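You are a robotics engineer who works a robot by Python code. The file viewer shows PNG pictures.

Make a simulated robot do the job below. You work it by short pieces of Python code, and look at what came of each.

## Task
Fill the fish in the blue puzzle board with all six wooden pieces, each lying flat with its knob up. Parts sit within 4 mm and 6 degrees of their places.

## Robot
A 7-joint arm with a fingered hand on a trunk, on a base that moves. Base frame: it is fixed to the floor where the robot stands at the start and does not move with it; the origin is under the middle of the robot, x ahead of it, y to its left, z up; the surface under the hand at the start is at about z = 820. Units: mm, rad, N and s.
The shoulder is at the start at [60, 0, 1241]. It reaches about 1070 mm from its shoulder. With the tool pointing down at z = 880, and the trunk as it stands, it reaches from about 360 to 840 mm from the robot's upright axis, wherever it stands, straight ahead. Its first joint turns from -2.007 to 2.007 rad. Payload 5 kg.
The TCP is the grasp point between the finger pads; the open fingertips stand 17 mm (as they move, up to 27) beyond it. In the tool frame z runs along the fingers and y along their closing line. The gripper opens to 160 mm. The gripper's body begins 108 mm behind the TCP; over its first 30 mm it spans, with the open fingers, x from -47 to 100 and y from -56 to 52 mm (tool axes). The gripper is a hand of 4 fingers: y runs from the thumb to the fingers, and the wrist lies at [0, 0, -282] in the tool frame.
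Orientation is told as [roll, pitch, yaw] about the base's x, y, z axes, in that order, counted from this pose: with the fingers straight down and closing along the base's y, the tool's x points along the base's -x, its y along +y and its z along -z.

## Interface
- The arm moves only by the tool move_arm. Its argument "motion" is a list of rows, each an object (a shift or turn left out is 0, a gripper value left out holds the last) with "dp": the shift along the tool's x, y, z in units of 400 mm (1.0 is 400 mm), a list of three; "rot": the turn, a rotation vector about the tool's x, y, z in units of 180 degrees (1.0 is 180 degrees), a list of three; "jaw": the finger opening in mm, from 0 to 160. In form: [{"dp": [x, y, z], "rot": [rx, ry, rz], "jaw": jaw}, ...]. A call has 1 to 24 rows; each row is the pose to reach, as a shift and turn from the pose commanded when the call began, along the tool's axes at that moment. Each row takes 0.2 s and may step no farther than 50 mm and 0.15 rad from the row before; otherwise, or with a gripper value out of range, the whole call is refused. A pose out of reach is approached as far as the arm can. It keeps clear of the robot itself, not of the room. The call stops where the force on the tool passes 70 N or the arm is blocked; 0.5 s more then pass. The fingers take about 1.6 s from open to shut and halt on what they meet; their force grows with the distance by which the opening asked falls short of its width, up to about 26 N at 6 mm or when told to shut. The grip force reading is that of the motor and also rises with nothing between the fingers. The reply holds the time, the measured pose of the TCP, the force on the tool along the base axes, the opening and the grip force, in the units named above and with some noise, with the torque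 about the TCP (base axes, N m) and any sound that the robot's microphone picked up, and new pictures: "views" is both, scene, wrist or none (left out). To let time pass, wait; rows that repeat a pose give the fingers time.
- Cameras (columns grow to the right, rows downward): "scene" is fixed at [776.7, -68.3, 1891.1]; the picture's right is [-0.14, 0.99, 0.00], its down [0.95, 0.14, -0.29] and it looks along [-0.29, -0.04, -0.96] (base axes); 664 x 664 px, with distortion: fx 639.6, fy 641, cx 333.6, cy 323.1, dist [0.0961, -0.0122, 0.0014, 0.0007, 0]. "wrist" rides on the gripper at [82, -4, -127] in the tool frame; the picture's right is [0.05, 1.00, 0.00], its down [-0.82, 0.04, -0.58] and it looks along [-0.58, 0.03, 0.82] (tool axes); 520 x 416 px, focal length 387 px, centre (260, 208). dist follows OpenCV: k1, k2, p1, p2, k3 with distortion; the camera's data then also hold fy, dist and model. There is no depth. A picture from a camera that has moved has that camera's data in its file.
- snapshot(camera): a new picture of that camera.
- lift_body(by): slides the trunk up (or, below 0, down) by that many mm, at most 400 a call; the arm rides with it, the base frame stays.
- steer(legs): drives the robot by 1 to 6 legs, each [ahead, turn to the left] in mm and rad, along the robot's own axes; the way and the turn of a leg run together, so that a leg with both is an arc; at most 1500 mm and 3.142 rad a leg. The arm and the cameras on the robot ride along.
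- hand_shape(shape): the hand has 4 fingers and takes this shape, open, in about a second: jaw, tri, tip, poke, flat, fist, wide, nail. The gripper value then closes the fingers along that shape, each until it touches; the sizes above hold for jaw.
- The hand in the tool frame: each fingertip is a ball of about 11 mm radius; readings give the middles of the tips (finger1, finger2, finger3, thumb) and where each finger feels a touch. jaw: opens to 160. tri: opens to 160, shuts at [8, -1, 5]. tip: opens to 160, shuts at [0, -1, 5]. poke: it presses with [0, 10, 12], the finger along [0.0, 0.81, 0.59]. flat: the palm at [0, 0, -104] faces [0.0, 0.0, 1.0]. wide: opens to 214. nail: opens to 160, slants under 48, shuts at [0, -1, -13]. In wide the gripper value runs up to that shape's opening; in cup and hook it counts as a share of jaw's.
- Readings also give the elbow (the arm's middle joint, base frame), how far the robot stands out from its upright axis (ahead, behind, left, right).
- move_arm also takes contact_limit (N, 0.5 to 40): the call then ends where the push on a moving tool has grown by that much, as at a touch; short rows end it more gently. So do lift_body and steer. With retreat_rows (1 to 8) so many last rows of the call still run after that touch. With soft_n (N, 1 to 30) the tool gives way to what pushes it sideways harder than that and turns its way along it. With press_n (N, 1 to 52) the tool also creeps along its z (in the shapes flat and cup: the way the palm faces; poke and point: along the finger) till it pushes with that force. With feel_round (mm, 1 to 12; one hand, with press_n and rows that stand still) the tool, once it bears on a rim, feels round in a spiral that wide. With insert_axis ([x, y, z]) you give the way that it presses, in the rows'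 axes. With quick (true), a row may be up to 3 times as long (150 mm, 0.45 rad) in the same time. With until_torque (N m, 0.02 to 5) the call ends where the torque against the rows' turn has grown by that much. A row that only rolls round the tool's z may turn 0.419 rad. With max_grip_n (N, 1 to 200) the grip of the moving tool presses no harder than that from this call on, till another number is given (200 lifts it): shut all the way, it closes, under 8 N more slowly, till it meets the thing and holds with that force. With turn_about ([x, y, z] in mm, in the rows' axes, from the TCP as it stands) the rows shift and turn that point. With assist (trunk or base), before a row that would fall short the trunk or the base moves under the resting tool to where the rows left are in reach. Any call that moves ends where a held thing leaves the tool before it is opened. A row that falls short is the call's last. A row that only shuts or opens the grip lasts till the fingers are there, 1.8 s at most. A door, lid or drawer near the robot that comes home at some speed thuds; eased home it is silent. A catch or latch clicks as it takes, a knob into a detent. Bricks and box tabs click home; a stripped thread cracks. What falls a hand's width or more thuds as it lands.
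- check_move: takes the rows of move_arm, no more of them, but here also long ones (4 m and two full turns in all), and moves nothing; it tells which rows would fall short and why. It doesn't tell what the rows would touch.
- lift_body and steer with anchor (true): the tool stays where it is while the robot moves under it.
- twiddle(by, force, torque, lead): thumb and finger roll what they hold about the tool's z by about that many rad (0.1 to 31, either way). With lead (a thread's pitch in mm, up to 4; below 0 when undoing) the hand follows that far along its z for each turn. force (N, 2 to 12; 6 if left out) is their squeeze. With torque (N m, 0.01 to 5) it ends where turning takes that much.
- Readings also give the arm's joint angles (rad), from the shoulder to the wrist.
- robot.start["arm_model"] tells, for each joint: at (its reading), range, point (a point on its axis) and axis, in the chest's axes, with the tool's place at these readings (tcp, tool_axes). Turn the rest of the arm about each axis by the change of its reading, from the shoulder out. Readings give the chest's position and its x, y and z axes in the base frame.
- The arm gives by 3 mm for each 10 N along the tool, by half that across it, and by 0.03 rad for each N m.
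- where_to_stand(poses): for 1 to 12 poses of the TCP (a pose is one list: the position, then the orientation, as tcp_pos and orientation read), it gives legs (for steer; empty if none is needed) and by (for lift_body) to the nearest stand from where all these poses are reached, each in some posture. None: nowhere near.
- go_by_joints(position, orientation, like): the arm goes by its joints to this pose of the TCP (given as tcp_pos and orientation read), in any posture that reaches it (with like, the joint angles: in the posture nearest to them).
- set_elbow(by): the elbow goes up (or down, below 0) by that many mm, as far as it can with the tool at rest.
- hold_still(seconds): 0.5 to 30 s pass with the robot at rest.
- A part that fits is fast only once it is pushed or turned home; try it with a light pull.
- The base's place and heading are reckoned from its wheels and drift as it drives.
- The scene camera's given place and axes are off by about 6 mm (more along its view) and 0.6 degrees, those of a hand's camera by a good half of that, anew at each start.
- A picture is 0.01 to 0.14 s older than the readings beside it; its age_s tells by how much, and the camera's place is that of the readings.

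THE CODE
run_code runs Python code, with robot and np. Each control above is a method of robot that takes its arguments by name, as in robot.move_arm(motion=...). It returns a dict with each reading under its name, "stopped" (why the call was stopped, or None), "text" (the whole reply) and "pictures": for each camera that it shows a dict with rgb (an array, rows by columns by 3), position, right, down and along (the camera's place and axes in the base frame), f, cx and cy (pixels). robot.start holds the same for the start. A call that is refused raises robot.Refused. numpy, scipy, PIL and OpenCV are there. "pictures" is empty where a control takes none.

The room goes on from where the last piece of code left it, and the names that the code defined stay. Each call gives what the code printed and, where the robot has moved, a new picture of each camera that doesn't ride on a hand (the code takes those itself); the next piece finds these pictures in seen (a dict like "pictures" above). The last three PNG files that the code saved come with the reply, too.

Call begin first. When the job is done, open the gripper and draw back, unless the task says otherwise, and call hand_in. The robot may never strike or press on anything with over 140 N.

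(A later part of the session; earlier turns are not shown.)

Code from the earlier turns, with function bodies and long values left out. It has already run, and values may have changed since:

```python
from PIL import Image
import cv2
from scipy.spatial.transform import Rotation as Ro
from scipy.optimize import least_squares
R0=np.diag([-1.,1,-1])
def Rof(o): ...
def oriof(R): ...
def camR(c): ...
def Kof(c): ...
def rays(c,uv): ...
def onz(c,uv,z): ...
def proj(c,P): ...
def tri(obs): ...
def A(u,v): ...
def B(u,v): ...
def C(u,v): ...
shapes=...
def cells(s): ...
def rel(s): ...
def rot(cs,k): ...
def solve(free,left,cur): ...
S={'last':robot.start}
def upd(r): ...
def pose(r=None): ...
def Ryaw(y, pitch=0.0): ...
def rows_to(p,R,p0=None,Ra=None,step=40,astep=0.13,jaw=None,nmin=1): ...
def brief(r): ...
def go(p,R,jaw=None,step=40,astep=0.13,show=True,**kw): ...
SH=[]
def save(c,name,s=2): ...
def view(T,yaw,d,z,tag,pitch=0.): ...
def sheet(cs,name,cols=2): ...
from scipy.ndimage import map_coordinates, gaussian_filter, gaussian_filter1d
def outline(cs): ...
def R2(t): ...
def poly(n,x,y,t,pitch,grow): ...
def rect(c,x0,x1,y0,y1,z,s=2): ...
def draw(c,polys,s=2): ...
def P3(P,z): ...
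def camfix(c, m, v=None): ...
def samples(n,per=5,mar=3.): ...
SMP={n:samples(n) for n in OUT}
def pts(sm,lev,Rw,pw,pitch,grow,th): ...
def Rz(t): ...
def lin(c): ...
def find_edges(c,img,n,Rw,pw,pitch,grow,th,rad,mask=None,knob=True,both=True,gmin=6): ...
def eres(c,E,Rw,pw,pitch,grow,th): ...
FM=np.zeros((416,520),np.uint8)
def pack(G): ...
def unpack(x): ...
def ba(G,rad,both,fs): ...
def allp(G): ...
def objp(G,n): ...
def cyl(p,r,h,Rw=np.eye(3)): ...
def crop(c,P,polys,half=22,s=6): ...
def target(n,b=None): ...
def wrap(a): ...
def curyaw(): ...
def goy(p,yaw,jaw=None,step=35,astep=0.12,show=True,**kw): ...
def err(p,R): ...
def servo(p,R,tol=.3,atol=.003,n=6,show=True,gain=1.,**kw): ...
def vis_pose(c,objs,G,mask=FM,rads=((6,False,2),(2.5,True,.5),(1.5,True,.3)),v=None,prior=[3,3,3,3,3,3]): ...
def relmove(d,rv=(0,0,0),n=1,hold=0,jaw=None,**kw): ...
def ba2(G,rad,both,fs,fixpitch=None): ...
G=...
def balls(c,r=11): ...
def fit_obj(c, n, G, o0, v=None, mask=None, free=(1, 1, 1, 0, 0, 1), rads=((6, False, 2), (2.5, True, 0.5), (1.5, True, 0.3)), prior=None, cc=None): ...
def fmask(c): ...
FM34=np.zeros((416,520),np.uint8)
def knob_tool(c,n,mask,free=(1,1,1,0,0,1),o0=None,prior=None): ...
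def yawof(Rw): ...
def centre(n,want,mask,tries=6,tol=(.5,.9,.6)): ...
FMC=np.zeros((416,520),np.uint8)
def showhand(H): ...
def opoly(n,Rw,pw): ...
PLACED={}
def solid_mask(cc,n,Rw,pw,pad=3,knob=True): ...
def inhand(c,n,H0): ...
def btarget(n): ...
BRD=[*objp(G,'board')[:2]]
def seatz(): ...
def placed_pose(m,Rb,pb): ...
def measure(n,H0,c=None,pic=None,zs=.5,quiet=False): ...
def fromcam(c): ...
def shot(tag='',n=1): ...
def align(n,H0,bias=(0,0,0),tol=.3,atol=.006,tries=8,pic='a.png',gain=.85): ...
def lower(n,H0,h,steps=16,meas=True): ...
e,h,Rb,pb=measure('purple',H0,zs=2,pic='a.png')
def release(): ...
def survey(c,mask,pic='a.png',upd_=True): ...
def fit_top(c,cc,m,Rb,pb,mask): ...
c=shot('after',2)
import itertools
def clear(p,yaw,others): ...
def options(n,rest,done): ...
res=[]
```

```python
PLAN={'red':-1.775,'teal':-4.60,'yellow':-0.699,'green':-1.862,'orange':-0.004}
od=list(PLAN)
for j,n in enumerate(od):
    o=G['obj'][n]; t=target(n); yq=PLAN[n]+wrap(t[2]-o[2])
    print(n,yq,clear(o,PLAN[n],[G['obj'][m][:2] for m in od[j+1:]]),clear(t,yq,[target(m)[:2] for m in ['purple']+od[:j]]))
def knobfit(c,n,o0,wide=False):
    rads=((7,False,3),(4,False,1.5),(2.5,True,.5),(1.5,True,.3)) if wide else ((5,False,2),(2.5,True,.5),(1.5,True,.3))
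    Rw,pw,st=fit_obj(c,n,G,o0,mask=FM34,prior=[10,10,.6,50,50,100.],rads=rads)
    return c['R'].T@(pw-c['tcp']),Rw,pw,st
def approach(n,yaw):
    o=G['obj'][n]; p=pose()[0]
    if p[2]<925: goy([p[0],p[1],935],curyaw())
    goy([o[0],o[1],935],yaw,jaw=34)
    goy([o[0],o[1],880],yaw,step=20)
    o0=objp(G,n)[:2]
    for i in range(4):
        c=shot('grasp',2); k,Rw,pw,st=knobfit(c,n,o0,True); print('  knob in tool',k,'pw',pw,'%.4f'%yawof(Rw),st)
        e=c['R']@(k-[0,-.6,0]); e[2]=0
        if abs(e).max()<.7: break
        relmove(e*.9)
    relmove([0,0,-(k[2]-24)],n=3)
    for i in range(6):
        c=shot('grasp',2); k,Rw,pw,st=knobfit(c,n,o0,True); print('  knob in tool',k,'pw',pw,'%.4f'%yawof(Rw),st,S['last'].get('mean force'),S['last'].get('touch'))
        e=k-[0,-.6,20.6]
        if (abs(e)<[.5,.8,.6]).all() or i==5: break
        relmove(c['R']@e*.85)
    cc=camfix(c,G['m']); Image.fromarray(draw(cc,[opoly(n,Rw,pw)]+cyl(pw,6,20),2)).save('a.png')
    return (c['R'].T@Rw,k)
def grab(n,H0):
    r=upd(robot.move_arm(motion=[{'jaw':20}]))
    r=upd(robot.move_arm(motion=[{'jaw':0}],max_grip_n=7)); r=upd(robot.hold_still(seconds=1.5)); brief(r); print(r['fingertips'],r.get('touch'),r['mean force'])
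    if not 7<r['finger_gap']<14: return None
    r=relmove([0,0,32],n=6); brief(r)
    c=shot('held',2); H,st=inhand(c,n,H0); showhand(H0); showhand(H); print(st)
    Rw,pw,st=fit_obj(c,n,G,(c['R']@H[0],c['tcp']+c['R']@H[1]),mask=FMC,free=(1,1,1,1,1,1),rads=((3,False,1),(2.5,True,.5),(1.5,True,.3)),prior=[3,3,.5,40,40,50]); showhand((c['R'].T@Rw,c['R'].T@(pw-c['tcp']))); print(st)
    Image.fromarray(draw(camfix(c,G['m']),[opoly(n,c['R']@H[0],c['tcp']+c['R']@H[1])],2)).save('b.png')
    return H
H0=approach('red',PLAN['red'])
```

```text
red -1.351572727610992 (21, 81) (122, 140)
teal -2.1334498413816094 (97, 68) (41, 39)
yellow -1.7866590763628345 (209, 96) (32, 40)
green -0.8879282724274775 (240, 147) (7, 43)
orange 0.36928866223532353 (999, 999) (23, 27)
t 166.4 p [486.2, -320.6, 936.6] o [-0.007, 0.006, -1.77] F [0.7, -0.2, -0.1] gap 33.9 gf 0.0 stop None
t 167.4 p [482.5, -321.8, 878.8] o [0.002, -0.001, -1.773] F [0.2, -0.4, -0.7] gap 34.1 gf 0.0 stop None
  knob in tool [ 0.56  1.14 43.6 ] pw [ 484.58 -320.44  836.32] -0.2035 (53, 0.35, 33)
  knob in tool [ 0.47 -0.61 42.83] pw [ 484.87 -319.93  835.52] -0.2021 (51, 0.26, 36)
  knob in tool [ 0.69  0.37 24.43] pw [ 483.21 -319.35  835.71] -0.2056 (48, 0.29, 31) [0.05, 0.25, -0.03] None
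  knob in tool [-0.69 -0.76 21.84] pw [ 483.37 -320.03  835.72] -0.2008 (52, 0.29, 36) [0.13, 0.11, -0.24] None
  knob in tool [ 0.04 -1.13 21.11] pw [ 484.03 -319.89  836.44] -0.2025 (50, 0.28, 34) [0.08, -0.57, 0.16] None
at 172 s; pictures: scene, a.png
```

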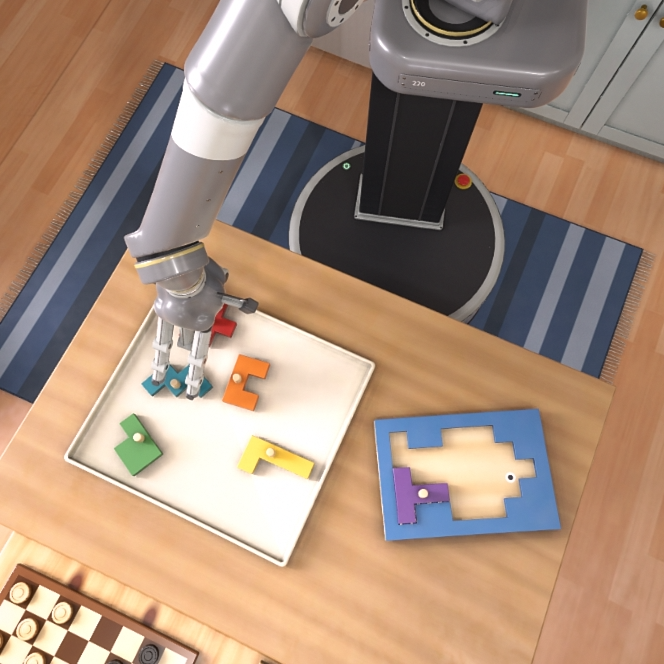

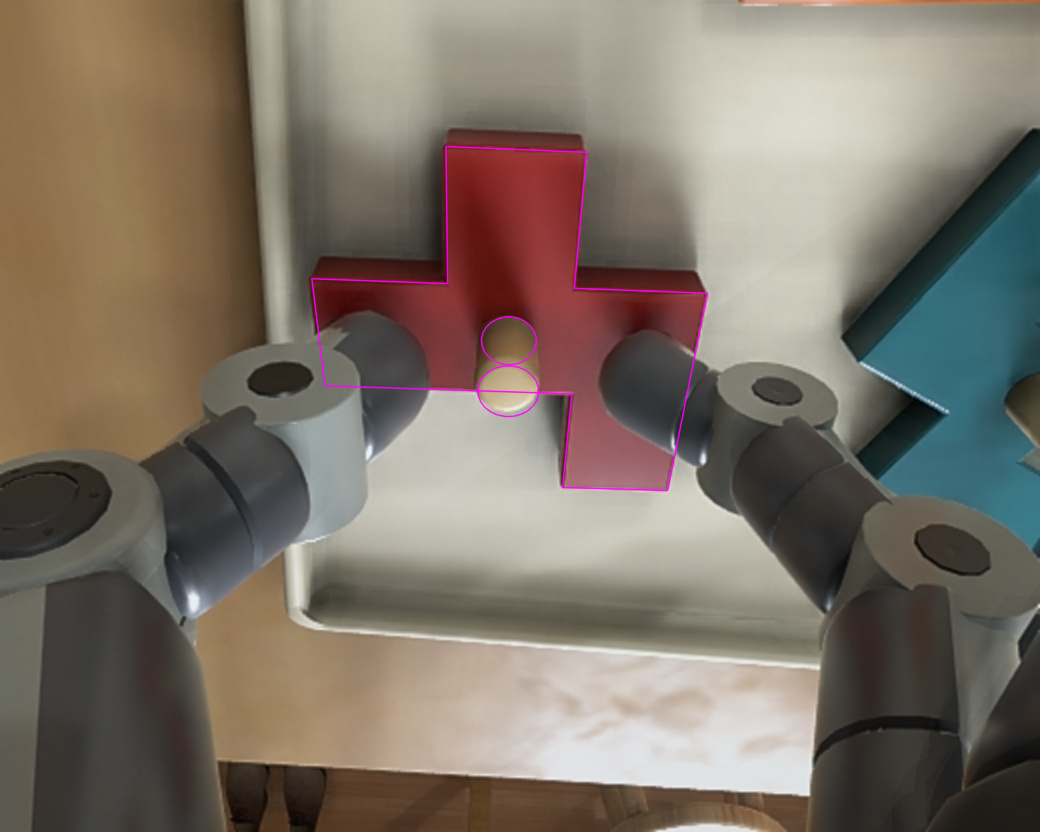

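```python
def recentre(n):
    o0=objp(G,n)[:2]
    for i in range(6):
        c=shot('grasp',2); k,Rw,pw,st=knobfit(c,n,o0,True); print('  knob in tool',k,'pw',pw,'%.4f'%yawof(Rw),st,S['last'].get('mean force'),S['last'].get('touch'))
        e=k-[0,-.6,20.6]
        if (abs(e)<[.5,.8,.6]).all() or i==5: break
        relmove(c['R']@e*.85)
    return (c['R'].T@Rw,k)
relmove([0,0,0],[0,0,-.07]); print(clear(G['obj']['red'],curyaw(),[G['obj'][m][:2] for m in od[1:]]))
H0=recentre('red')
H=grab('red',H0)
res=[]
for pm in itertools.permutations(['green','orange','yellow']):
    op=[options(n,pm[j+1:],('purple','red','teal')+pm[:j]) for j,n in enumerate(pm)]
    res.append((sorted(o[0] for o in op),pm,op))
res.sort(key=lambda x:x[0],reverse=True)
for r_ in res[:3]:
    print(r_[0],r_[1]); 
    for n,o in zip(r_[1],r_[2]): print('    ',n,o)
```

```text
(30, 81)
  knob in tool [ 0.01 -1.2  20.23] pw [ 484.14 -320.72  835.89] -0.2013 (50, 0.23, 38) [-0.13, -0.52, 0.38] None
t 177.6 p [484.6, -319.3, 856.4] o [0.003, -0.002, -1.851] F [0.5, 0.3, 0.6] gap 10.8 gf 6.6 stop None
[[30.4, 95.0, 3.4], [-0.4, 14.1, 5.9], [-30.0, 95.5, 5.0], [0.3, -16.8, 4.0]] [None, [0.1, 6.2, 6.0], None, [0.0, -8.2, 5.1]] [0.01, -0.03, -0.1]
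t 179.1 p [485.0, -320.7, 883.1] o [0.003, -0.002, -1.851] F [0.5, 0.1, 0.6] gap 0.2 gf 2.9 stop stopped in row 6: the held thing left the tool; the commanded pose is now the measured one
  in hand [ 0.01 -1.2  20.23] yaw 1.6475 tilt [3.21 4.42]
  in hand [-1.1  -0.47 20.24] yaw 1.6198 tilt [3.47 4.29]
(6, 0.07, 4)
  in hand [-1.12 -0.41 20.27] yaw 1.6216 tilt [10.09 -1.87]
(6, 0.03, 4)
[np.float64(25.0), np.float64(28.5), np.float64(30.0)] ('orange', 'yellow', 'green')
     orange (np.float64(30.0), -0.2, -0.354, 0.02, (47, 104), (32, 40))
     yellow (np.float64(28.5), 0.35, -0.699, -1.786, (263, 184), (32, 37))
     green (np.float64(25.0), 0.3, -1.562, -0.587, (999, 999), (28, 39))
[np.float64(25.0), np.float64(26.0), np.float64(28.5)] ('yellow', 'green', 'orange')
     yellow (np.float64(28.5), 0.35, -0.699, -1.786, (209, 96), (32, 40))
     green (np.float64(25.0), 0.3, -1.562, -0.587, (223, 156), (28, 39))
     orange (np.float64(26.0), -0.0, -3.295, -2.922, (999, 999), (26, 28))
[np.float64(25.0), np.float64(26.0), np.float64(28.5)] ('yellow', 'orange', 'green')
     yellow (np.float64(28.5), 0.35, -0.699, -1.786, (209, 96), (32, 40))
     orange (np.float64(26.0), -0.0, -3.295, -2.922, (106, 156), (26, 28))
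     green (np.float64(25.0), 0.3, -1.562, -0.587, (999, 999), (28, 39))
at 180 s; pictures: scene, b.png
```

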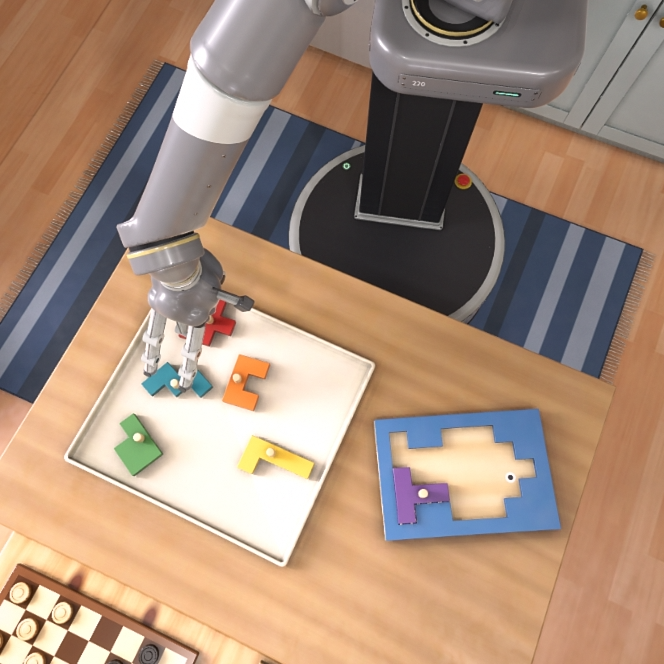

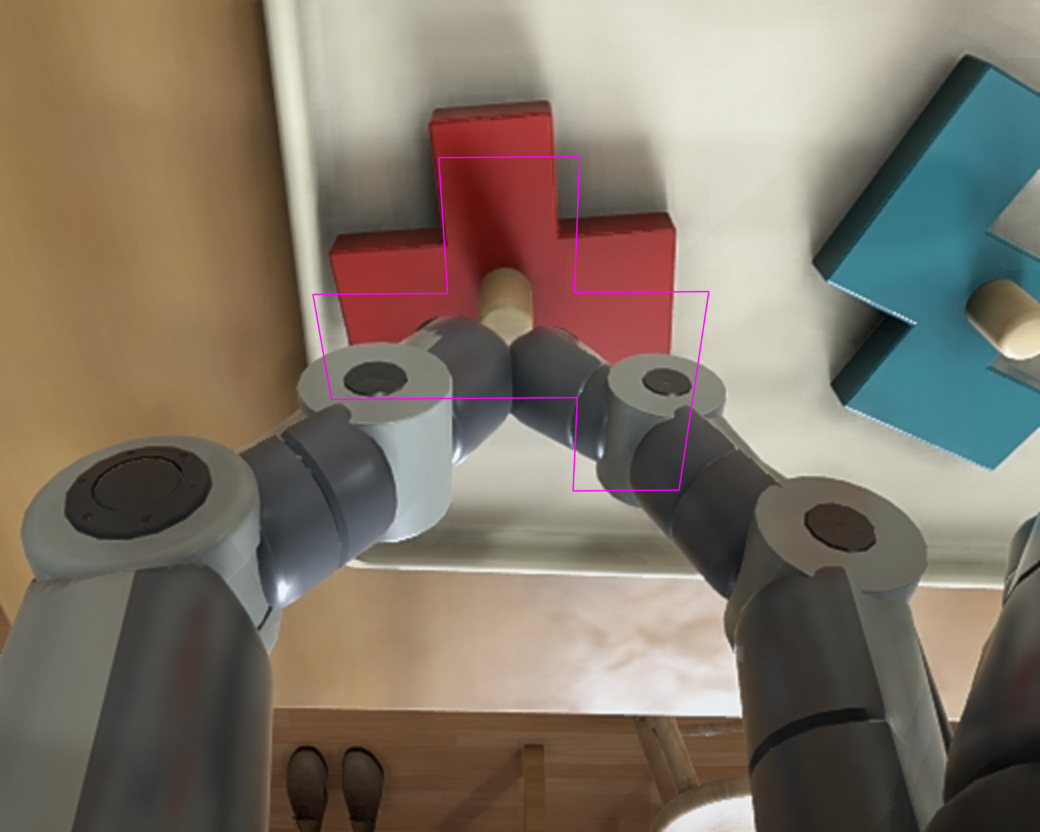

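```python
r=upd(robot.move_arm(motion=[{'jaw':34}])); r=upd(robot.hold_still(seconds=1.5)); print(r['text'])
c=shot('grasp',2)
Rw,pw,st=fit_obj(c,'red',G,objp(G,'red')[:2],mask=FM34,prior=[10,10,.6,50,50,100.],rads=((9,False,4),(6,False,3),(4,False,1.5),(2.5,True,.5),(1.5,True,.3)))
print(pw,yawof(Rw),st,G['obj']['red'])
Image.fromarray(draw(camfix(c,G['m']),[opoly('red',Rw,pw),opoly('teal',*objp(G,'teal')[:2])],2)).save('a.png')
```

```text
t: 182.4
tcp_pos: [484.9, -320.7, 883.2]
orientation: [0.003, -0.002, -1.851]
ft_force: [-0.1, 0.5, 0.1]
mean force: [-0.12, 0.0, 0.23]
ft_torque: [-0.02, 0.01, -0.01]
finger_gap: 33.5
grip_force: 0.1
shape: tip
fingertips: [[30.0, 118.8, -10.1], [0.3, 27.1, 6.3], [-29.8, 125.0, -15.0], [0.5, -29.5, 4.1]]
joint angles: [0.443, 0.819, -0.255, 1.831, 0.209, 0.618, -0.819]
elbow: [336.0, -142.4, 1476.5]
trunk travel left (down, up): [-851.0, 139.0]
robot x, y, heading: [0.2, 0.8, 0.0]
stands out: [625.0, 302.0, 345.0, 399.0]
chest position: [-0.2, 0.2, 1248.1]
chest axes: [[1.0, 0.0, -0.0001], [0.0, 1.0, 0.0001], [0.0001, -0.0001, 1.0]]
[ 483.08 -320.41  836.47] -0.1667524834225045 (50, 0.3, 28) [ 483.77 -319.94   -0.2 ]
at 183 s; pictures: scene, a.png
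```

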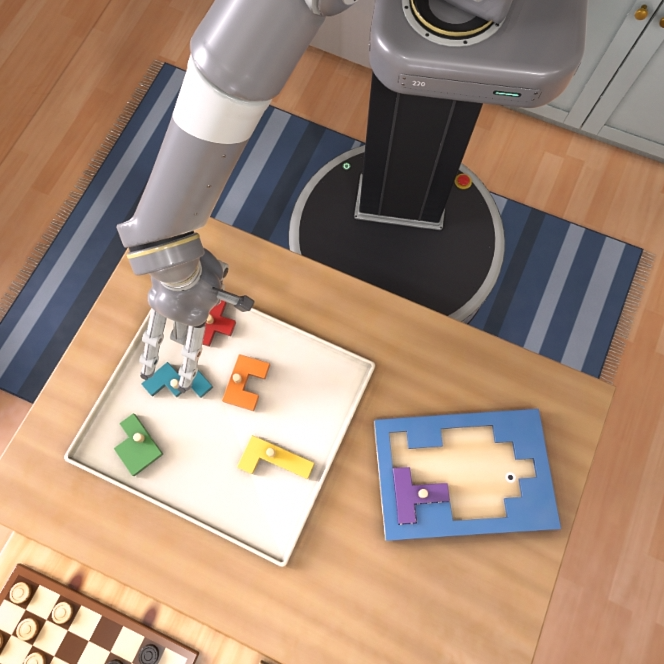

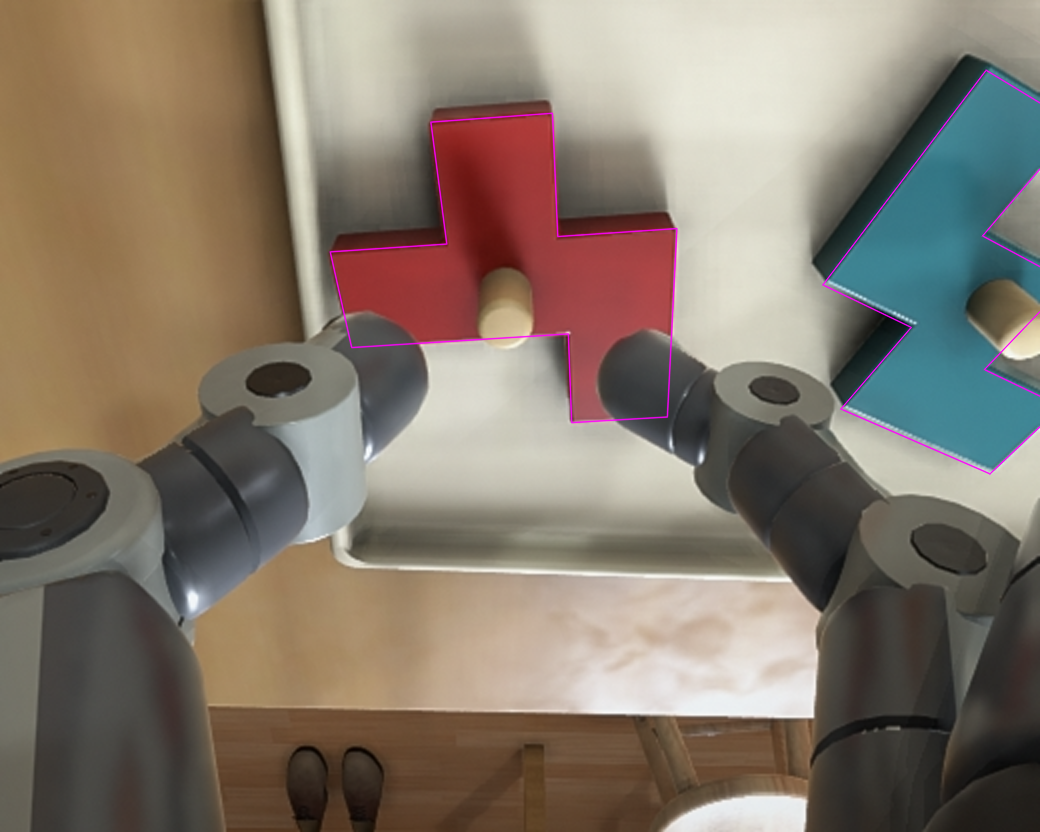

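```python
G['obj']['red']=np.r_[483.5,-320.2,yawof(Rw)]
def recentre(n,z=20.0,tol=(.45,.6,.45),tries=8):
    o0=objp(G,n)[:2]
    for i in range(tries):
        c=shot('grasp',2); k,Rw,pw,st=knobfit(c,n,o0,True); print('  knob in tool',k,'pw',pw,'%.4f'%yawof(Rw),st,S['last'].get('mean force'),S['last'].get('touch'))
        e=k-[0,-.6,z]
        if (abs(e)<tol).all() or i==tries-1: break
        d=c['R']@e*.85
        if d[2]<-8: d[2]=-(e[2]-3)
        relmove(d,n=max(1,int(abs(d[2])/8)+1))
    return (c['R'].T@Rw,k)
H0=recentre('red',z=19.8)
def free6(c,n,H):
    Rw,pw,st=fit_obj(c,n,G,(c['R']@H[0],c['tcp']+c['R']@H[1]),mask=FMC,free=(1,1,1,1,1,1),rads=((5,False,2),(2.5,True,.5),(1.5,True,.3)),prior=[3,3,1,40,40,50]); Hh=(c['R'].T@Rw,c['R'].T@(pw-c['tcp'])); showhand(Hh); print('    ',st); return Hh
def tstate():
    r=S['last']; print('gap',r['finger_gap'],'grip',r['grip_force'],r['fingertips'][1],r['fingertips'][3],r.get('touch'),r.get('mean force'),r['stopped'])
ims=[SH[-1]]
upd(robot.move_arm(motion=[{'jaw':20}])); ims.append(shot('x')); tstate()
upd(robot.move_arm(motion=[{'jaw':0}],max_grip_n=7.5)); upd(robot.hold_still(seconds=1.5)); tstate(); c=shot('x',2); ims.append(c); tstate(); free6(c,'red',H0)
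upd(robot.move_arm(motion=[{'jaw':0}],max_grip_n=11)); c=shot('x',2); ims.append(c); tstate(); free6(c,'red',H0)
for d in (2,3):
    upd(robot.lift_body(by=d)); tstate(); c=shot('x',2); ims.append(c); tstate(); free6(c,'red',H0)
sheet([cv2.resize(c['rgb'][50:260,140:380],None,fx=2.5,fy=2.5,interpolation=cv2.INTER_CUBIC) for c in ims],'a.png',2)
```

```text
knob in tool [-0.84 -1.94 47.67] pw [ 483.09 -320.42  836.44] -0.1665 (50, 0.32, 28) [0.2, -0.03, 0.03] None
  knob in tool [-0.27 -0.4  23.12] pw [ 482.48 -323.38  836.14] -0.1631 (49, 0.29, 33) [-0.03, 0.22, 0.13] None
  knob in tool [ 0.61 -0.96 20.97] pw [ 483.89 -321.31  836.31] -0.1658 (49, 0.23, 31) [0.08, 0.28, 0.21] None
  knob in tool [ 0.15 -0.65 19.72] pw [ 483.22 -321.64  835.84] -0.1651 (48, 0.34, 34) [0.05, -0.32, 2.32] [None, [2.1, 26.6, 19.2], None, [2.0, -33.3, 19.4]]
gap 18.2 grip 3.2 [-0.7, 14.2, 3.8] [-0.1, -20.9, 3.2] [None, [-0.2, 4.2, 4.7], None, [0.3, -10.6, 5.8]] [-0.15, 0.1, 0.94] None
gap 12.9 grip 7.6 [0.6, 12.7, 5.1] [-0.1, -18.3, 1.6] [None, [-0.2, 5.3, 5.0], None, [-0.9, -10.4, 5.9]] [-0.65, 0.15, 1.91] None
gap 12.9 grip 7.7 [0.6, 12.7, 5.1] [-0.1, -18.3, 1.6] [None, [-0.3, 4.4, 5.4], None, [-0.2, -10.2, 6.1]] [-0.83, 0.06, 1.88] None
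  in hand [ 0.46 -1.47 18.61] yaw 1.6839 tilt [17.82  4.81]
     (46, 0.22, 34)
gap 12.5 grip 11.2 [0.6, 12.7, 5.1] [-0.1, -18.3, 1.6] [None, [0.4, 4.8, 4.9], None, [-0.5, -10.5, 5.8]] [-0.29, 0.19, 1.8] None
  in hand [ 0.47 -1.49 18.62] yaw 1.6837 tilt [14.81  5.15]
     (44, 0.19, 32)
gap 12.3 grip 11.0 [0.6, 12.7, 5.1] [-0.1, -18.3, 1.6] [None, [0.2, 5.1, 4.7], None, [0.6, -8.2, 4.3]] None None
gap 12.3 grip 10.6 [0.6, 12.7, 5.1] [-0.1, -18.3, 1.6] [None, [0.0, 4.9, 4.5], None, [0.5, -7.7, 3.4]] [0.04, -0.03, -0.51] None
  in hand [ 0.38 -1.38 18.94] yaw 1.6895 tilt [15.62 19.64]
     (43, 0.25, 29)
gap 12.3 grip 11.2 [0.6, 12.7, 5.1] [-0.1, -18.3, 1.6] [None, [-0.3, 5.2, 5.1], None, [0.9, -7.6, 3.5]] None None
gap 12.3 grip 11.0 [0.6, 12.7, 5.1] [-0.1, -18.3, 1.6] [None, [0.2, 5.0, 4.4], None, [-0.5, -7.9, 3.8]] [-0.38, 0.2, -0.38] None
  in hand [ 0.45 -1.42 18.77] yaw 1.6883 tilt [16.04 21.39]
     (43, 0.2, 31)
at 194 s; pictures: scene, a.png
```

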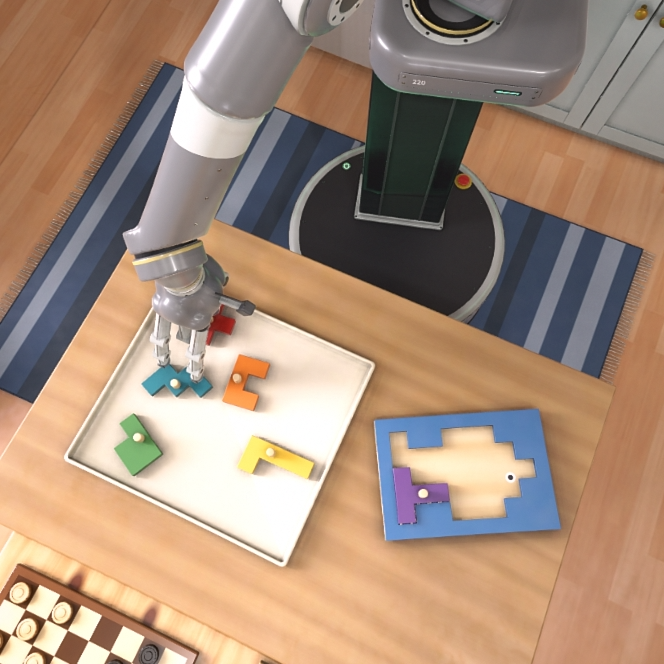

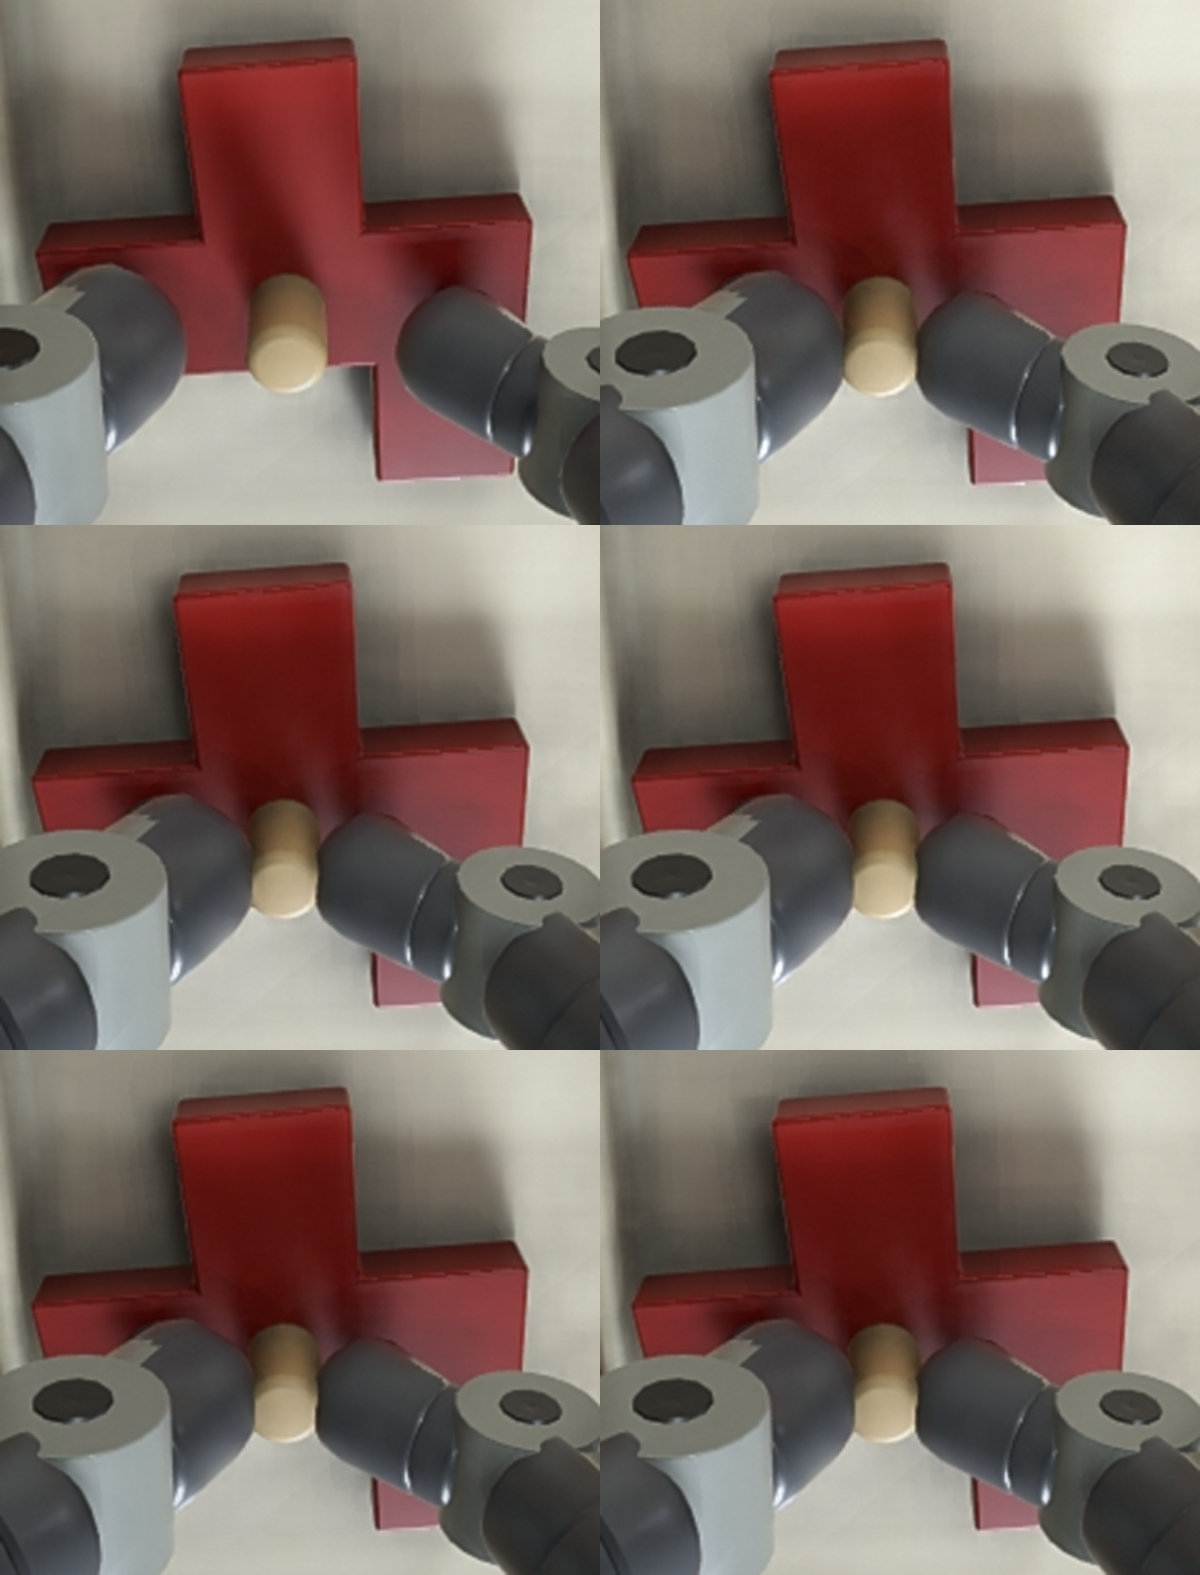

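```python
ims=[]
for d in (5,10):
    upd(robot.lift_body(by=d)); c=shot('x',2); ims.append(c); tstate(); free6(c,'red',H0)
for k in range(2):
    upd(robot.hold_still(seconds=4)); c=shot('x',2); ims.append(c); tstate(); Hh=free6(c,'red',H0)
sheet([cv2.resize(c['rgb'][50:260,140:380],None,fx=2.5,fy=2.5,interpolation=cv2.INTER_CUBIC) for c in ims],'a.png',2)
```

```text
gap 12.3 grip 11.5 [0.6, 12.7, 5.1] [-0.1, -18.3, 1.6] [None, [0.5, 4.9, 4.9], None, [0.7, -8.6, 3.9]] [-0.28, -0.37, -0.34] None
  in hand [ 0.56 -1.47 18.73] yaw 1.6888 tilt [-12.4   13.26]
     (47, 0.18, 33)
gap 12.3 grip 10.3 [0.6, 12.7, 5.1] [-0.1, -18.3, 1.6] [None, [0.5, 3.8, 4.8], None, [-0.4, -8.1, 4.5]] [-0.07, 0.21, -0.49] None
  in hand [ 0.51 -1.53 18.91] yaw 1.6939 tilt [-17.9    2.02]
     (42, 0.1, 30)
gap 12.3 grip 10.9 [0.6, 12.7, 5.1] [-0.1, -18.3, 1.6] [None, [-0.2, 4.7, 4.6], None, [0.0, -7.3, 5.0]] [-0.3, 0.02, -0.46] None
  in hand [ 0.51 -1.53 18.91] yaw 1.6939 tilt [-17.65   2.02]
     (42, 0.11, 30)
gap 12.3 grip 11.6 [0.6, 12.7, 5.1] [-0.1, -18.3, 1.6] [None, [-0.8, 5.0, 4.9], None, [0.3, -8.0, 4.3]] [0.11, 0.12, -0.32] None
  in hand [ 0.51 -1.52 18.87] yaw 1.6935 tilt [-15.66   3.26]
     (43, 0.11, 32)
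at 205 s; pictures: scene, a.png
```

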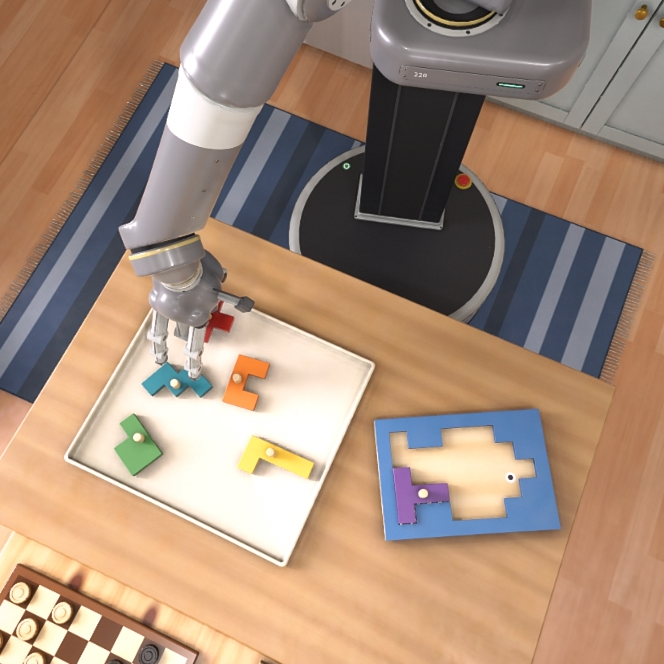

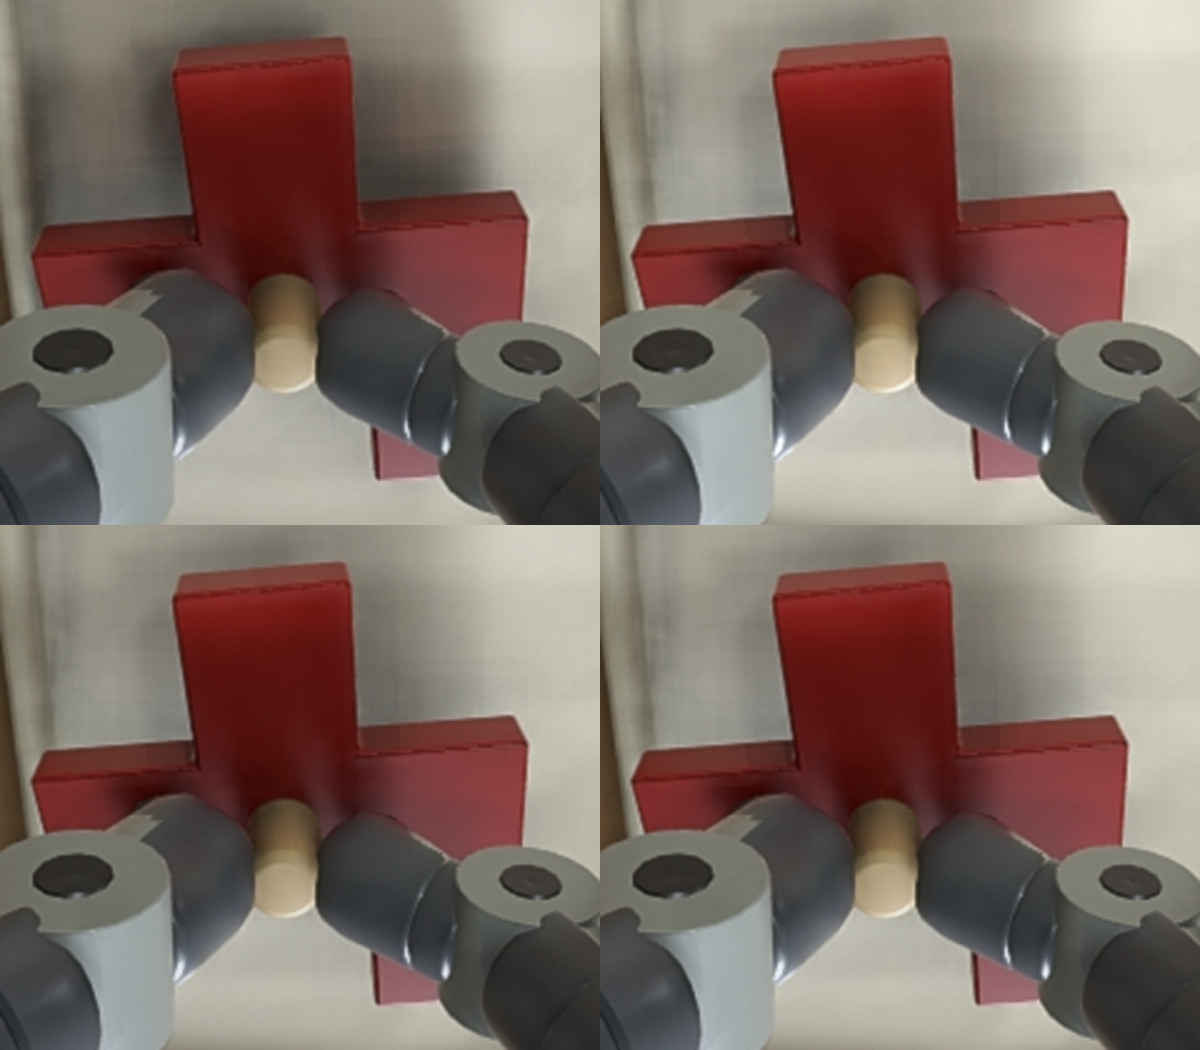

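```python
def flat(H,z=None):
    Rl=R0@H[0]; p=H[1].copy()
    if z is not None: p[2]=z
    return (R0@Rz(yawof(Rl)),p)
def carry(n,H0,yp_hint):
    t=np.r_[BRD[1][:2]+(BRD[0]@np.r_[btarget(n)[:2],0])[:2],yawof(BRD[0])+btarget(n)[2]]
    yp=yp_hint+wrap(t[2]-yawof(R0@H0[0])-yp_hint); print('place yaw',yp)
    p=pose()[0]
    r=goy([p[0],p[1],912],curyaw(),step=8)
    if r['stopped']: return False
    off=Ryaw(yp)@H0[1]
    r=goy([t[0]-off[0],t[1]-off[1],912],yp,step=20,astep=.09)
    if r['stopped']: return False
    r=goy([t[0]-off[0],t[1]-off[1],888],yp,step=8); tstate()
    return not r['stopped']
H0=flat(Hh,19.0)
if carry('red',H0,-1.45):
    e,h=align('red',H0,bias=(0,.2,0),tol=.6)
    r=upd(robot.lift_body(by=-(h-3))); brief(r)
    e,h=align('red',H0,bias=(0,.2,0))
```

```text
place yaw -1.4721968959996976
t 206.8 p [483.1, -321.9, 912.7] o [0.004, -0.001, -1.85] F [0.3, -0.5, -0.2] gap 12.3 gf 10.9 stop None
t 213.2 p [657.4, 201.2, 910.1] o [-0.004, 0.006, -1.471] F [-0.2, -0.7, -0.4] gap 12.3 gf 10.6 stop None
t 214.2 p [655.5, 196.4, 888.3] o [-0.001, -0.002, -1.473] F [-0.2, 0.3, 0.2] gap 12.3 gf 11.2 stop None
gap 12.3 grip 11.2 [0.6, 12.7, 5.1] [-0.1, -18.3, 1.6] [None, [-0.1, 4.1, 5.4], None, [-0.2, -8.3, 3.9]] None None
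 off -1.54 -1.62  yaw 5.0 mrad  bottom over board top 20.40 | tcp [654.24 195.99 889.3 ] board [669.12 129.75 838.74] 0.2211 (71, 0.23, 58) hand [ 0.41 -1.52 18.98] [0.39 2.17] (43, 0.18, 26)
 off 0.97 0.18  yaw 3.7 mrad  bottom over board top 20.77 | tcp [657.29 196.82 889.5 ] board [670.17 128.26 838.58] 0.2222 (78, 0.21, 65) hand [ 0.42 -1.53 18.98] [-0.58  1.79] (43, 0.19, 28)
 off 0.07 0.41  yaw -5.5 mrad  bottom over board top 20.44 | tcp [657.1  197.61 889.07] board [670.86 129.01 838.47] 0.2214 (77, 0.19, 65) hand [ 0.43 -1.55 18.98] [-0.67  1.9 ] (43, 0.2, 26)
t 217.6 p [656.7, 196.4, 871.7] o [-0.001, -0.001, -1.482] F [-0.7, -0.2, -0.8] gap 12.3 gf 10.8 stop None
 off -0.63 1.11  yaw 18.1 mrad  bottom over board top 3.08 | tcp [656.2  199.31 871.39] board [669.49 130.   838.2 ] 0.2026 (72, 0.37, 43) hand [ 0.48 -1.58 18.93] [-1.01 -0.61] (40, 0.47, 21)
 off -0.27 0.37  yaw 4.5 mrad  bottom over board top 3.16 | tcp [656.41 198.13 871.92] board [669.05 129.4  838.63] 0.2006 (76, 0.38, 49) hand [ 0.46 -1.6  18.95] [-0.94 -0.86] (42, 0.31, 25)
at 219 s; pictures: scene, a.png
```

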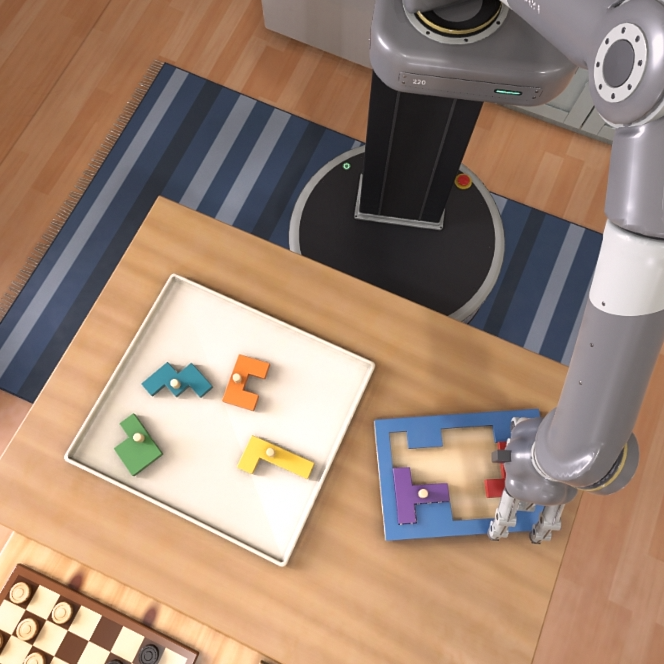

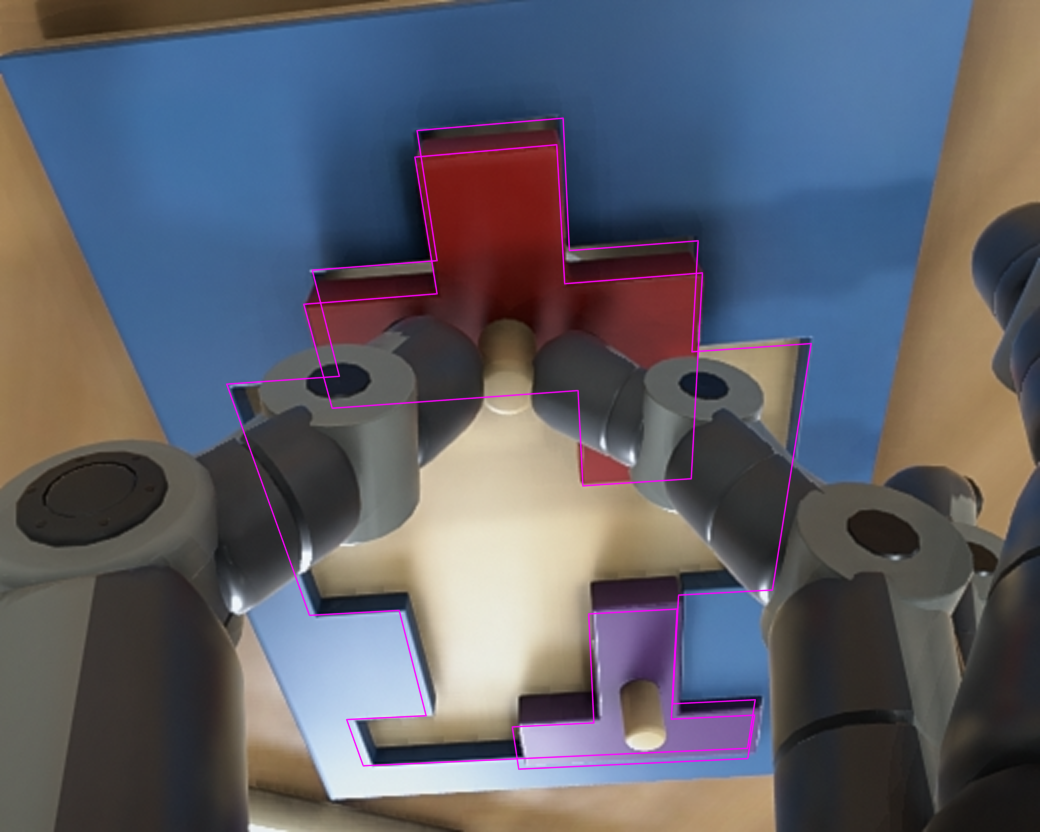

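```python
def edge1(img,u,nn,tt,rr,gmin=5):
    s=np.arange(-rr-1,rr+1.01,.25)
    xy=u[None,None]+s[:,None,None]*nn+np.array([-2,-1,0,1,2.])[None,:,None]*tt
    pr=np.stack([map_coordinates(img[...,k],[xy[...,1],xy[...,0]],order=1,mode='nearest').mean(1) for k in range(3)],1)
    g=np.linalg.norm(gaussian_filter1d(pr,1.6,axis=0,order=1,mode='nearest'),axis=1)*4
    pk=[k for k in range(2,len(s)-2) if g[k]>=g[k-1] and g[k]>g[k+1] and g[k]>gmin and g[k]>.25*g.max()]
    return [(s[k]+.125*(g[k-1]-g[k+1])/(g[k-1]-2*g[k]+g[k+1]-1e-9),g[k]) for k in pk]
def outer_samples(ext):
    a,b,c_,d=ext; o=[]
    for y in np.arange(c_+5,d-4,7.): o+=[(a,y,-1,0,0),(b,y,1,0,1)]
    for x in np.arange(a+5,b-4,7.): o+=[(x,c_,0,-1,2),(x,d,0,1,3)]
    return np.array(o)
def cand_edges(c,cc,L,Nl,Rb,pb,rad,mask):
    # L: local 3D points, Nl: local normals pointing away from the top face. Returns candidates along the normal.
    P=L@Rb.T+pb; Nw=Nl@Rb.T; ok=((P-cc['position'])@cc['along'])>30
    u=proj(cc,P); tt=proj(cc,P+np.cross([0,0,1],Nw))-u; tt/=np.linalg.norm(tt,axis=1)[:,None]
    nn=np.c_[tt[:,1],-tt[:,0]]; nn*=np.sign(np.sum(nn*(proj(cc,P+Nw)-u),1))[:,None]
    wd=np.sum((proj(cc,P-[0,0,7])-u)*nn,1); out=[]
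    for i in np.where(ok)[0]:
        if not(6<u[i,0]<513 and 6<u[i,1]<409) or mask[int(u[i,1]+.5),int(u[i,0]+.5)] or .3<wd[i]<2.5: continue
        pk=edge1(lin(c),u[i],nn[i],tt[i],rad)
        if pk: out.append((i,u[i],nn[i],pk,wd[i]))
    return out
EXT=np.array([-92.4,92.4,-134.4,134.4])
for it in range(2):
    acc={k:[] for k in range(4)}
    for i in range(7,13):
        cc=camfix(SH[i],G['m'],G['v'][i]); Rb,pb=objp(G,'board')[:2]; sm=outer_samples(EXT)
        for j,u,nn,pk,wd in cand_edges(SH[i],cc,P3(sm[:,:2],0),P3(sm[:,2:4],0),Rb,pb,3,FM):
            if wd>.3: continue
            s=max(pk,key=lambda x:x[1])[0]; q=Rb.T@(onz(cc,[u+s*nn],pb[2])[0]-pb); k=int(sm[j,4]); acc[k].append(q[k//2])
    EXT=np.array([np.median(acc[k]) for k in range(4)]); print(EXT,[(len(acc[k]),round(np.std(acc[k]),2)) for k in range(4)])
def board_model():
    sm=SMP['board']; L=sm[:,:2]*G['pc'][1]+sm[:,2:4]*G['bd'][2]; so=outer_samples(EXT)
    return P3(np.r_[L,so[:,:2]],0),P3(np.r_[-sm[:,4:6],so[:,2:4]],0)
def fit_board(c,cc,mask,Rb0,pb0,ys=3.):
    L,Nl=board_model(); ce=cand_edges(c,cc,L,Nl,Rb0,pb0,8,mask)
    idx=np.array([e[0] for e in ce]); U=np.array([e[1] for e in ce]); NN=np.array([e[2] for e in ce])
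    Sx=np.full((len(ce),6),99.)
    for k,e in enumerate(ce):
        ss=[p[0] for p in sorted(e[3],key=lambda x:-x[1])][:6]; Sx[k,:len(ss)]=ss
    def mk(x): return Ro.from_rotvec(x[3:]/1000).as_matrix()@Rb0,pb0+x[:3]
    def res(x):
        R,p=mk(x); d=np.sum((proj(cc,L[idx]@R.T+p)-U)*NN,1)[:,None]-Sx
        return d[np.arange(len(d)),np.abs(d).argmin(1)]
    r0=np.sum((proj(cc,L[idx]@Rb0.T+pb0)-U)*NN,1)
    J=np.array([(np.sum((proj(cc,L[idx]@mk(e)[0].T+mk(e)[1])-U)*NN,1)-r0) for e in np.eye(6)]).T
    g=np.arange(-3,3.01,.3); X=np.array(np.meshgrid(g,g,np.arange(-2.4,2.5,.4),[0],[0],[-3,0,3])).reshape(6,-1).T
    sc=np.concatenate([np.exp(-np.abs((Xs@J.T+r0)[:,:,None]-Sx[None]).min(2)**2/(2*.5**2)).sum(1) for Xs in np.array_split(X,20)])
    x=X[sc.argmax()]; pr=np.array([5,5,2,1.5,1.5,ys])
    for fs in (.5,.3):
        x=least_squares(lambda x:np.r_[(lambda r:np.sign(r)*np.sqrt(np.log1p((r/fs)**2))*.7)(res(x)),x/pr],x,max_nfev=30).x
    r=res(x); return (*mk(x),(len(r),round(float(np.median(abs(r))),2),int((abs(r)<.5).sum())))
BRD[:]=[*objp(G,'board')[:2]]
def outer_poly(Rb,pb): return P3(np.array([[EXT[0],EXT[2]],[EXT[1],EXT[2]],[EXT[1],EXT[3]],[EXT[0],EXT[3]]]),0)@Rb.T+pb
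def measure(n,H0,c=None,pic=None,zs=None,quiet=False):
    c=c or shot('hover',2); cc=camfix(c,G['m'])
    H,st=inhand(c,n,H0); Rw=c['R']@H[0]; pw=c['tcp']+c['R']@H[1]
    mk=cv2.dilate(FMC,np.ones((7,7),np.uint8))|solid_mask(cc,n,Rw,pw)
    for m in PLACED: mk=mk|solid_mask(cc,m,*placed_pose(m,*BRD),pad=3)
    Rb,pb,sb=fit_board(c,cc,mk,*BRD)
    bot=pw-Rw[:,2]*G['pc'][3]; q=Rb.T@(bot-pb); t=btarget(n)
    e=np.r_[q[:2]-t[:2],wrap(yawof(Rb.T@Rw)-t[2])]
    if not quiet: print(' off %.2f %.2f  yaw %.1f mrad  bottom over board top %.2f |'%(e[0],e[1],e[2]*1000,q[2]),'board',pb,'%.4f'%yawof(Rb),sb,'hand',H[1],'%.4f'%yawof(R0@H[0]),st)
    if pic: Image.fromarray(draw(cc,[opoly(n,Rw,pw),opoly('board',Rb,pb)]+[opoly(m,*placed_pose(m,Rb,pb)) for m in PLACED],2)).save(pic)
    return e,q[2],Rb,pb
def align(n,H0,bias=(0,0,0),tol=.3,atol=.006,tries=8,pic='a.png',gain=.8):
    for i in range(tries+1):
        e,h,Rb,pb=measure(n,H0,pic=pic)
        e=e-np.array(bias)
        if (abs(e[:2]).max()<tol and abs(e[2])<atol) or i==tries: break
        relmove(-gain*(Rb@np.r_[e[:2],0]),[0,0,-gain*e[2] if abs(e[2])>atol*.5 else 0])
    return e,h
for c in SH[-5:]: measure('red',H0,c=c,pic='a.png')
```

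```text
[ -92.08   92.21 -134.35  134.32] [(110, np.float64(0.27)), (151, np.float64(0.15)), (143, np.float64(0.31)), (111, np.float64(0.37))]
[ -92.08   92.22 -134.35  134.31] [(110, np.float64(0.27)), (151, np.float64(0.15)), (143, np.float64(0.31)), (111, np.float64(0.37))]
 off -1.61 -1.65  yaw 5.8 mrad  bottom over board top 20.65 | board [669.12 129.76 838.59] 0.2203 (129, 0.12, 114) hand [ 0.41 -1.52 18.98] 1.6967 (43, 0.18, 26)
 off 0.79 0.85  yaw 5.7 mrad  bottom over board top 21.40 | board [670.33 127.58 838.04] 0.2202 (128, 0.14, 114) hand [ 0.42 -1.53 18.98] 1.6963 (43, 0.19, 28)
 off -0.17 1.05  yaw -3.0 mrad  bottom over board top 21.17 | board [671.05 128.35 837.88] 0.2188 (125, 0.13, 110) hand [ 0.43 -1.55 18.98] 1.6963 (43, 0.2, 26)
 off -0.46 1.96  yaw 1.2 mrad  bottom over board top 4.02 | board [670.68 129.4  837.2 ] 0.2194 (121, 0.14, 113) hand [ 0.48 -1.58 18.93] 1.6999 (40, 0.47, 21)
 off -0.09 0.45  yaw -13.7 mrad  bottom over board top 4.15 | board [670.14 129.55 837.76] 0.2187 (120, 0.12, 114) hand [ 0.46 -1.6  18.95] 1.7002 (42, 0.31, 25)
at 219 s; pictures: a.png
```

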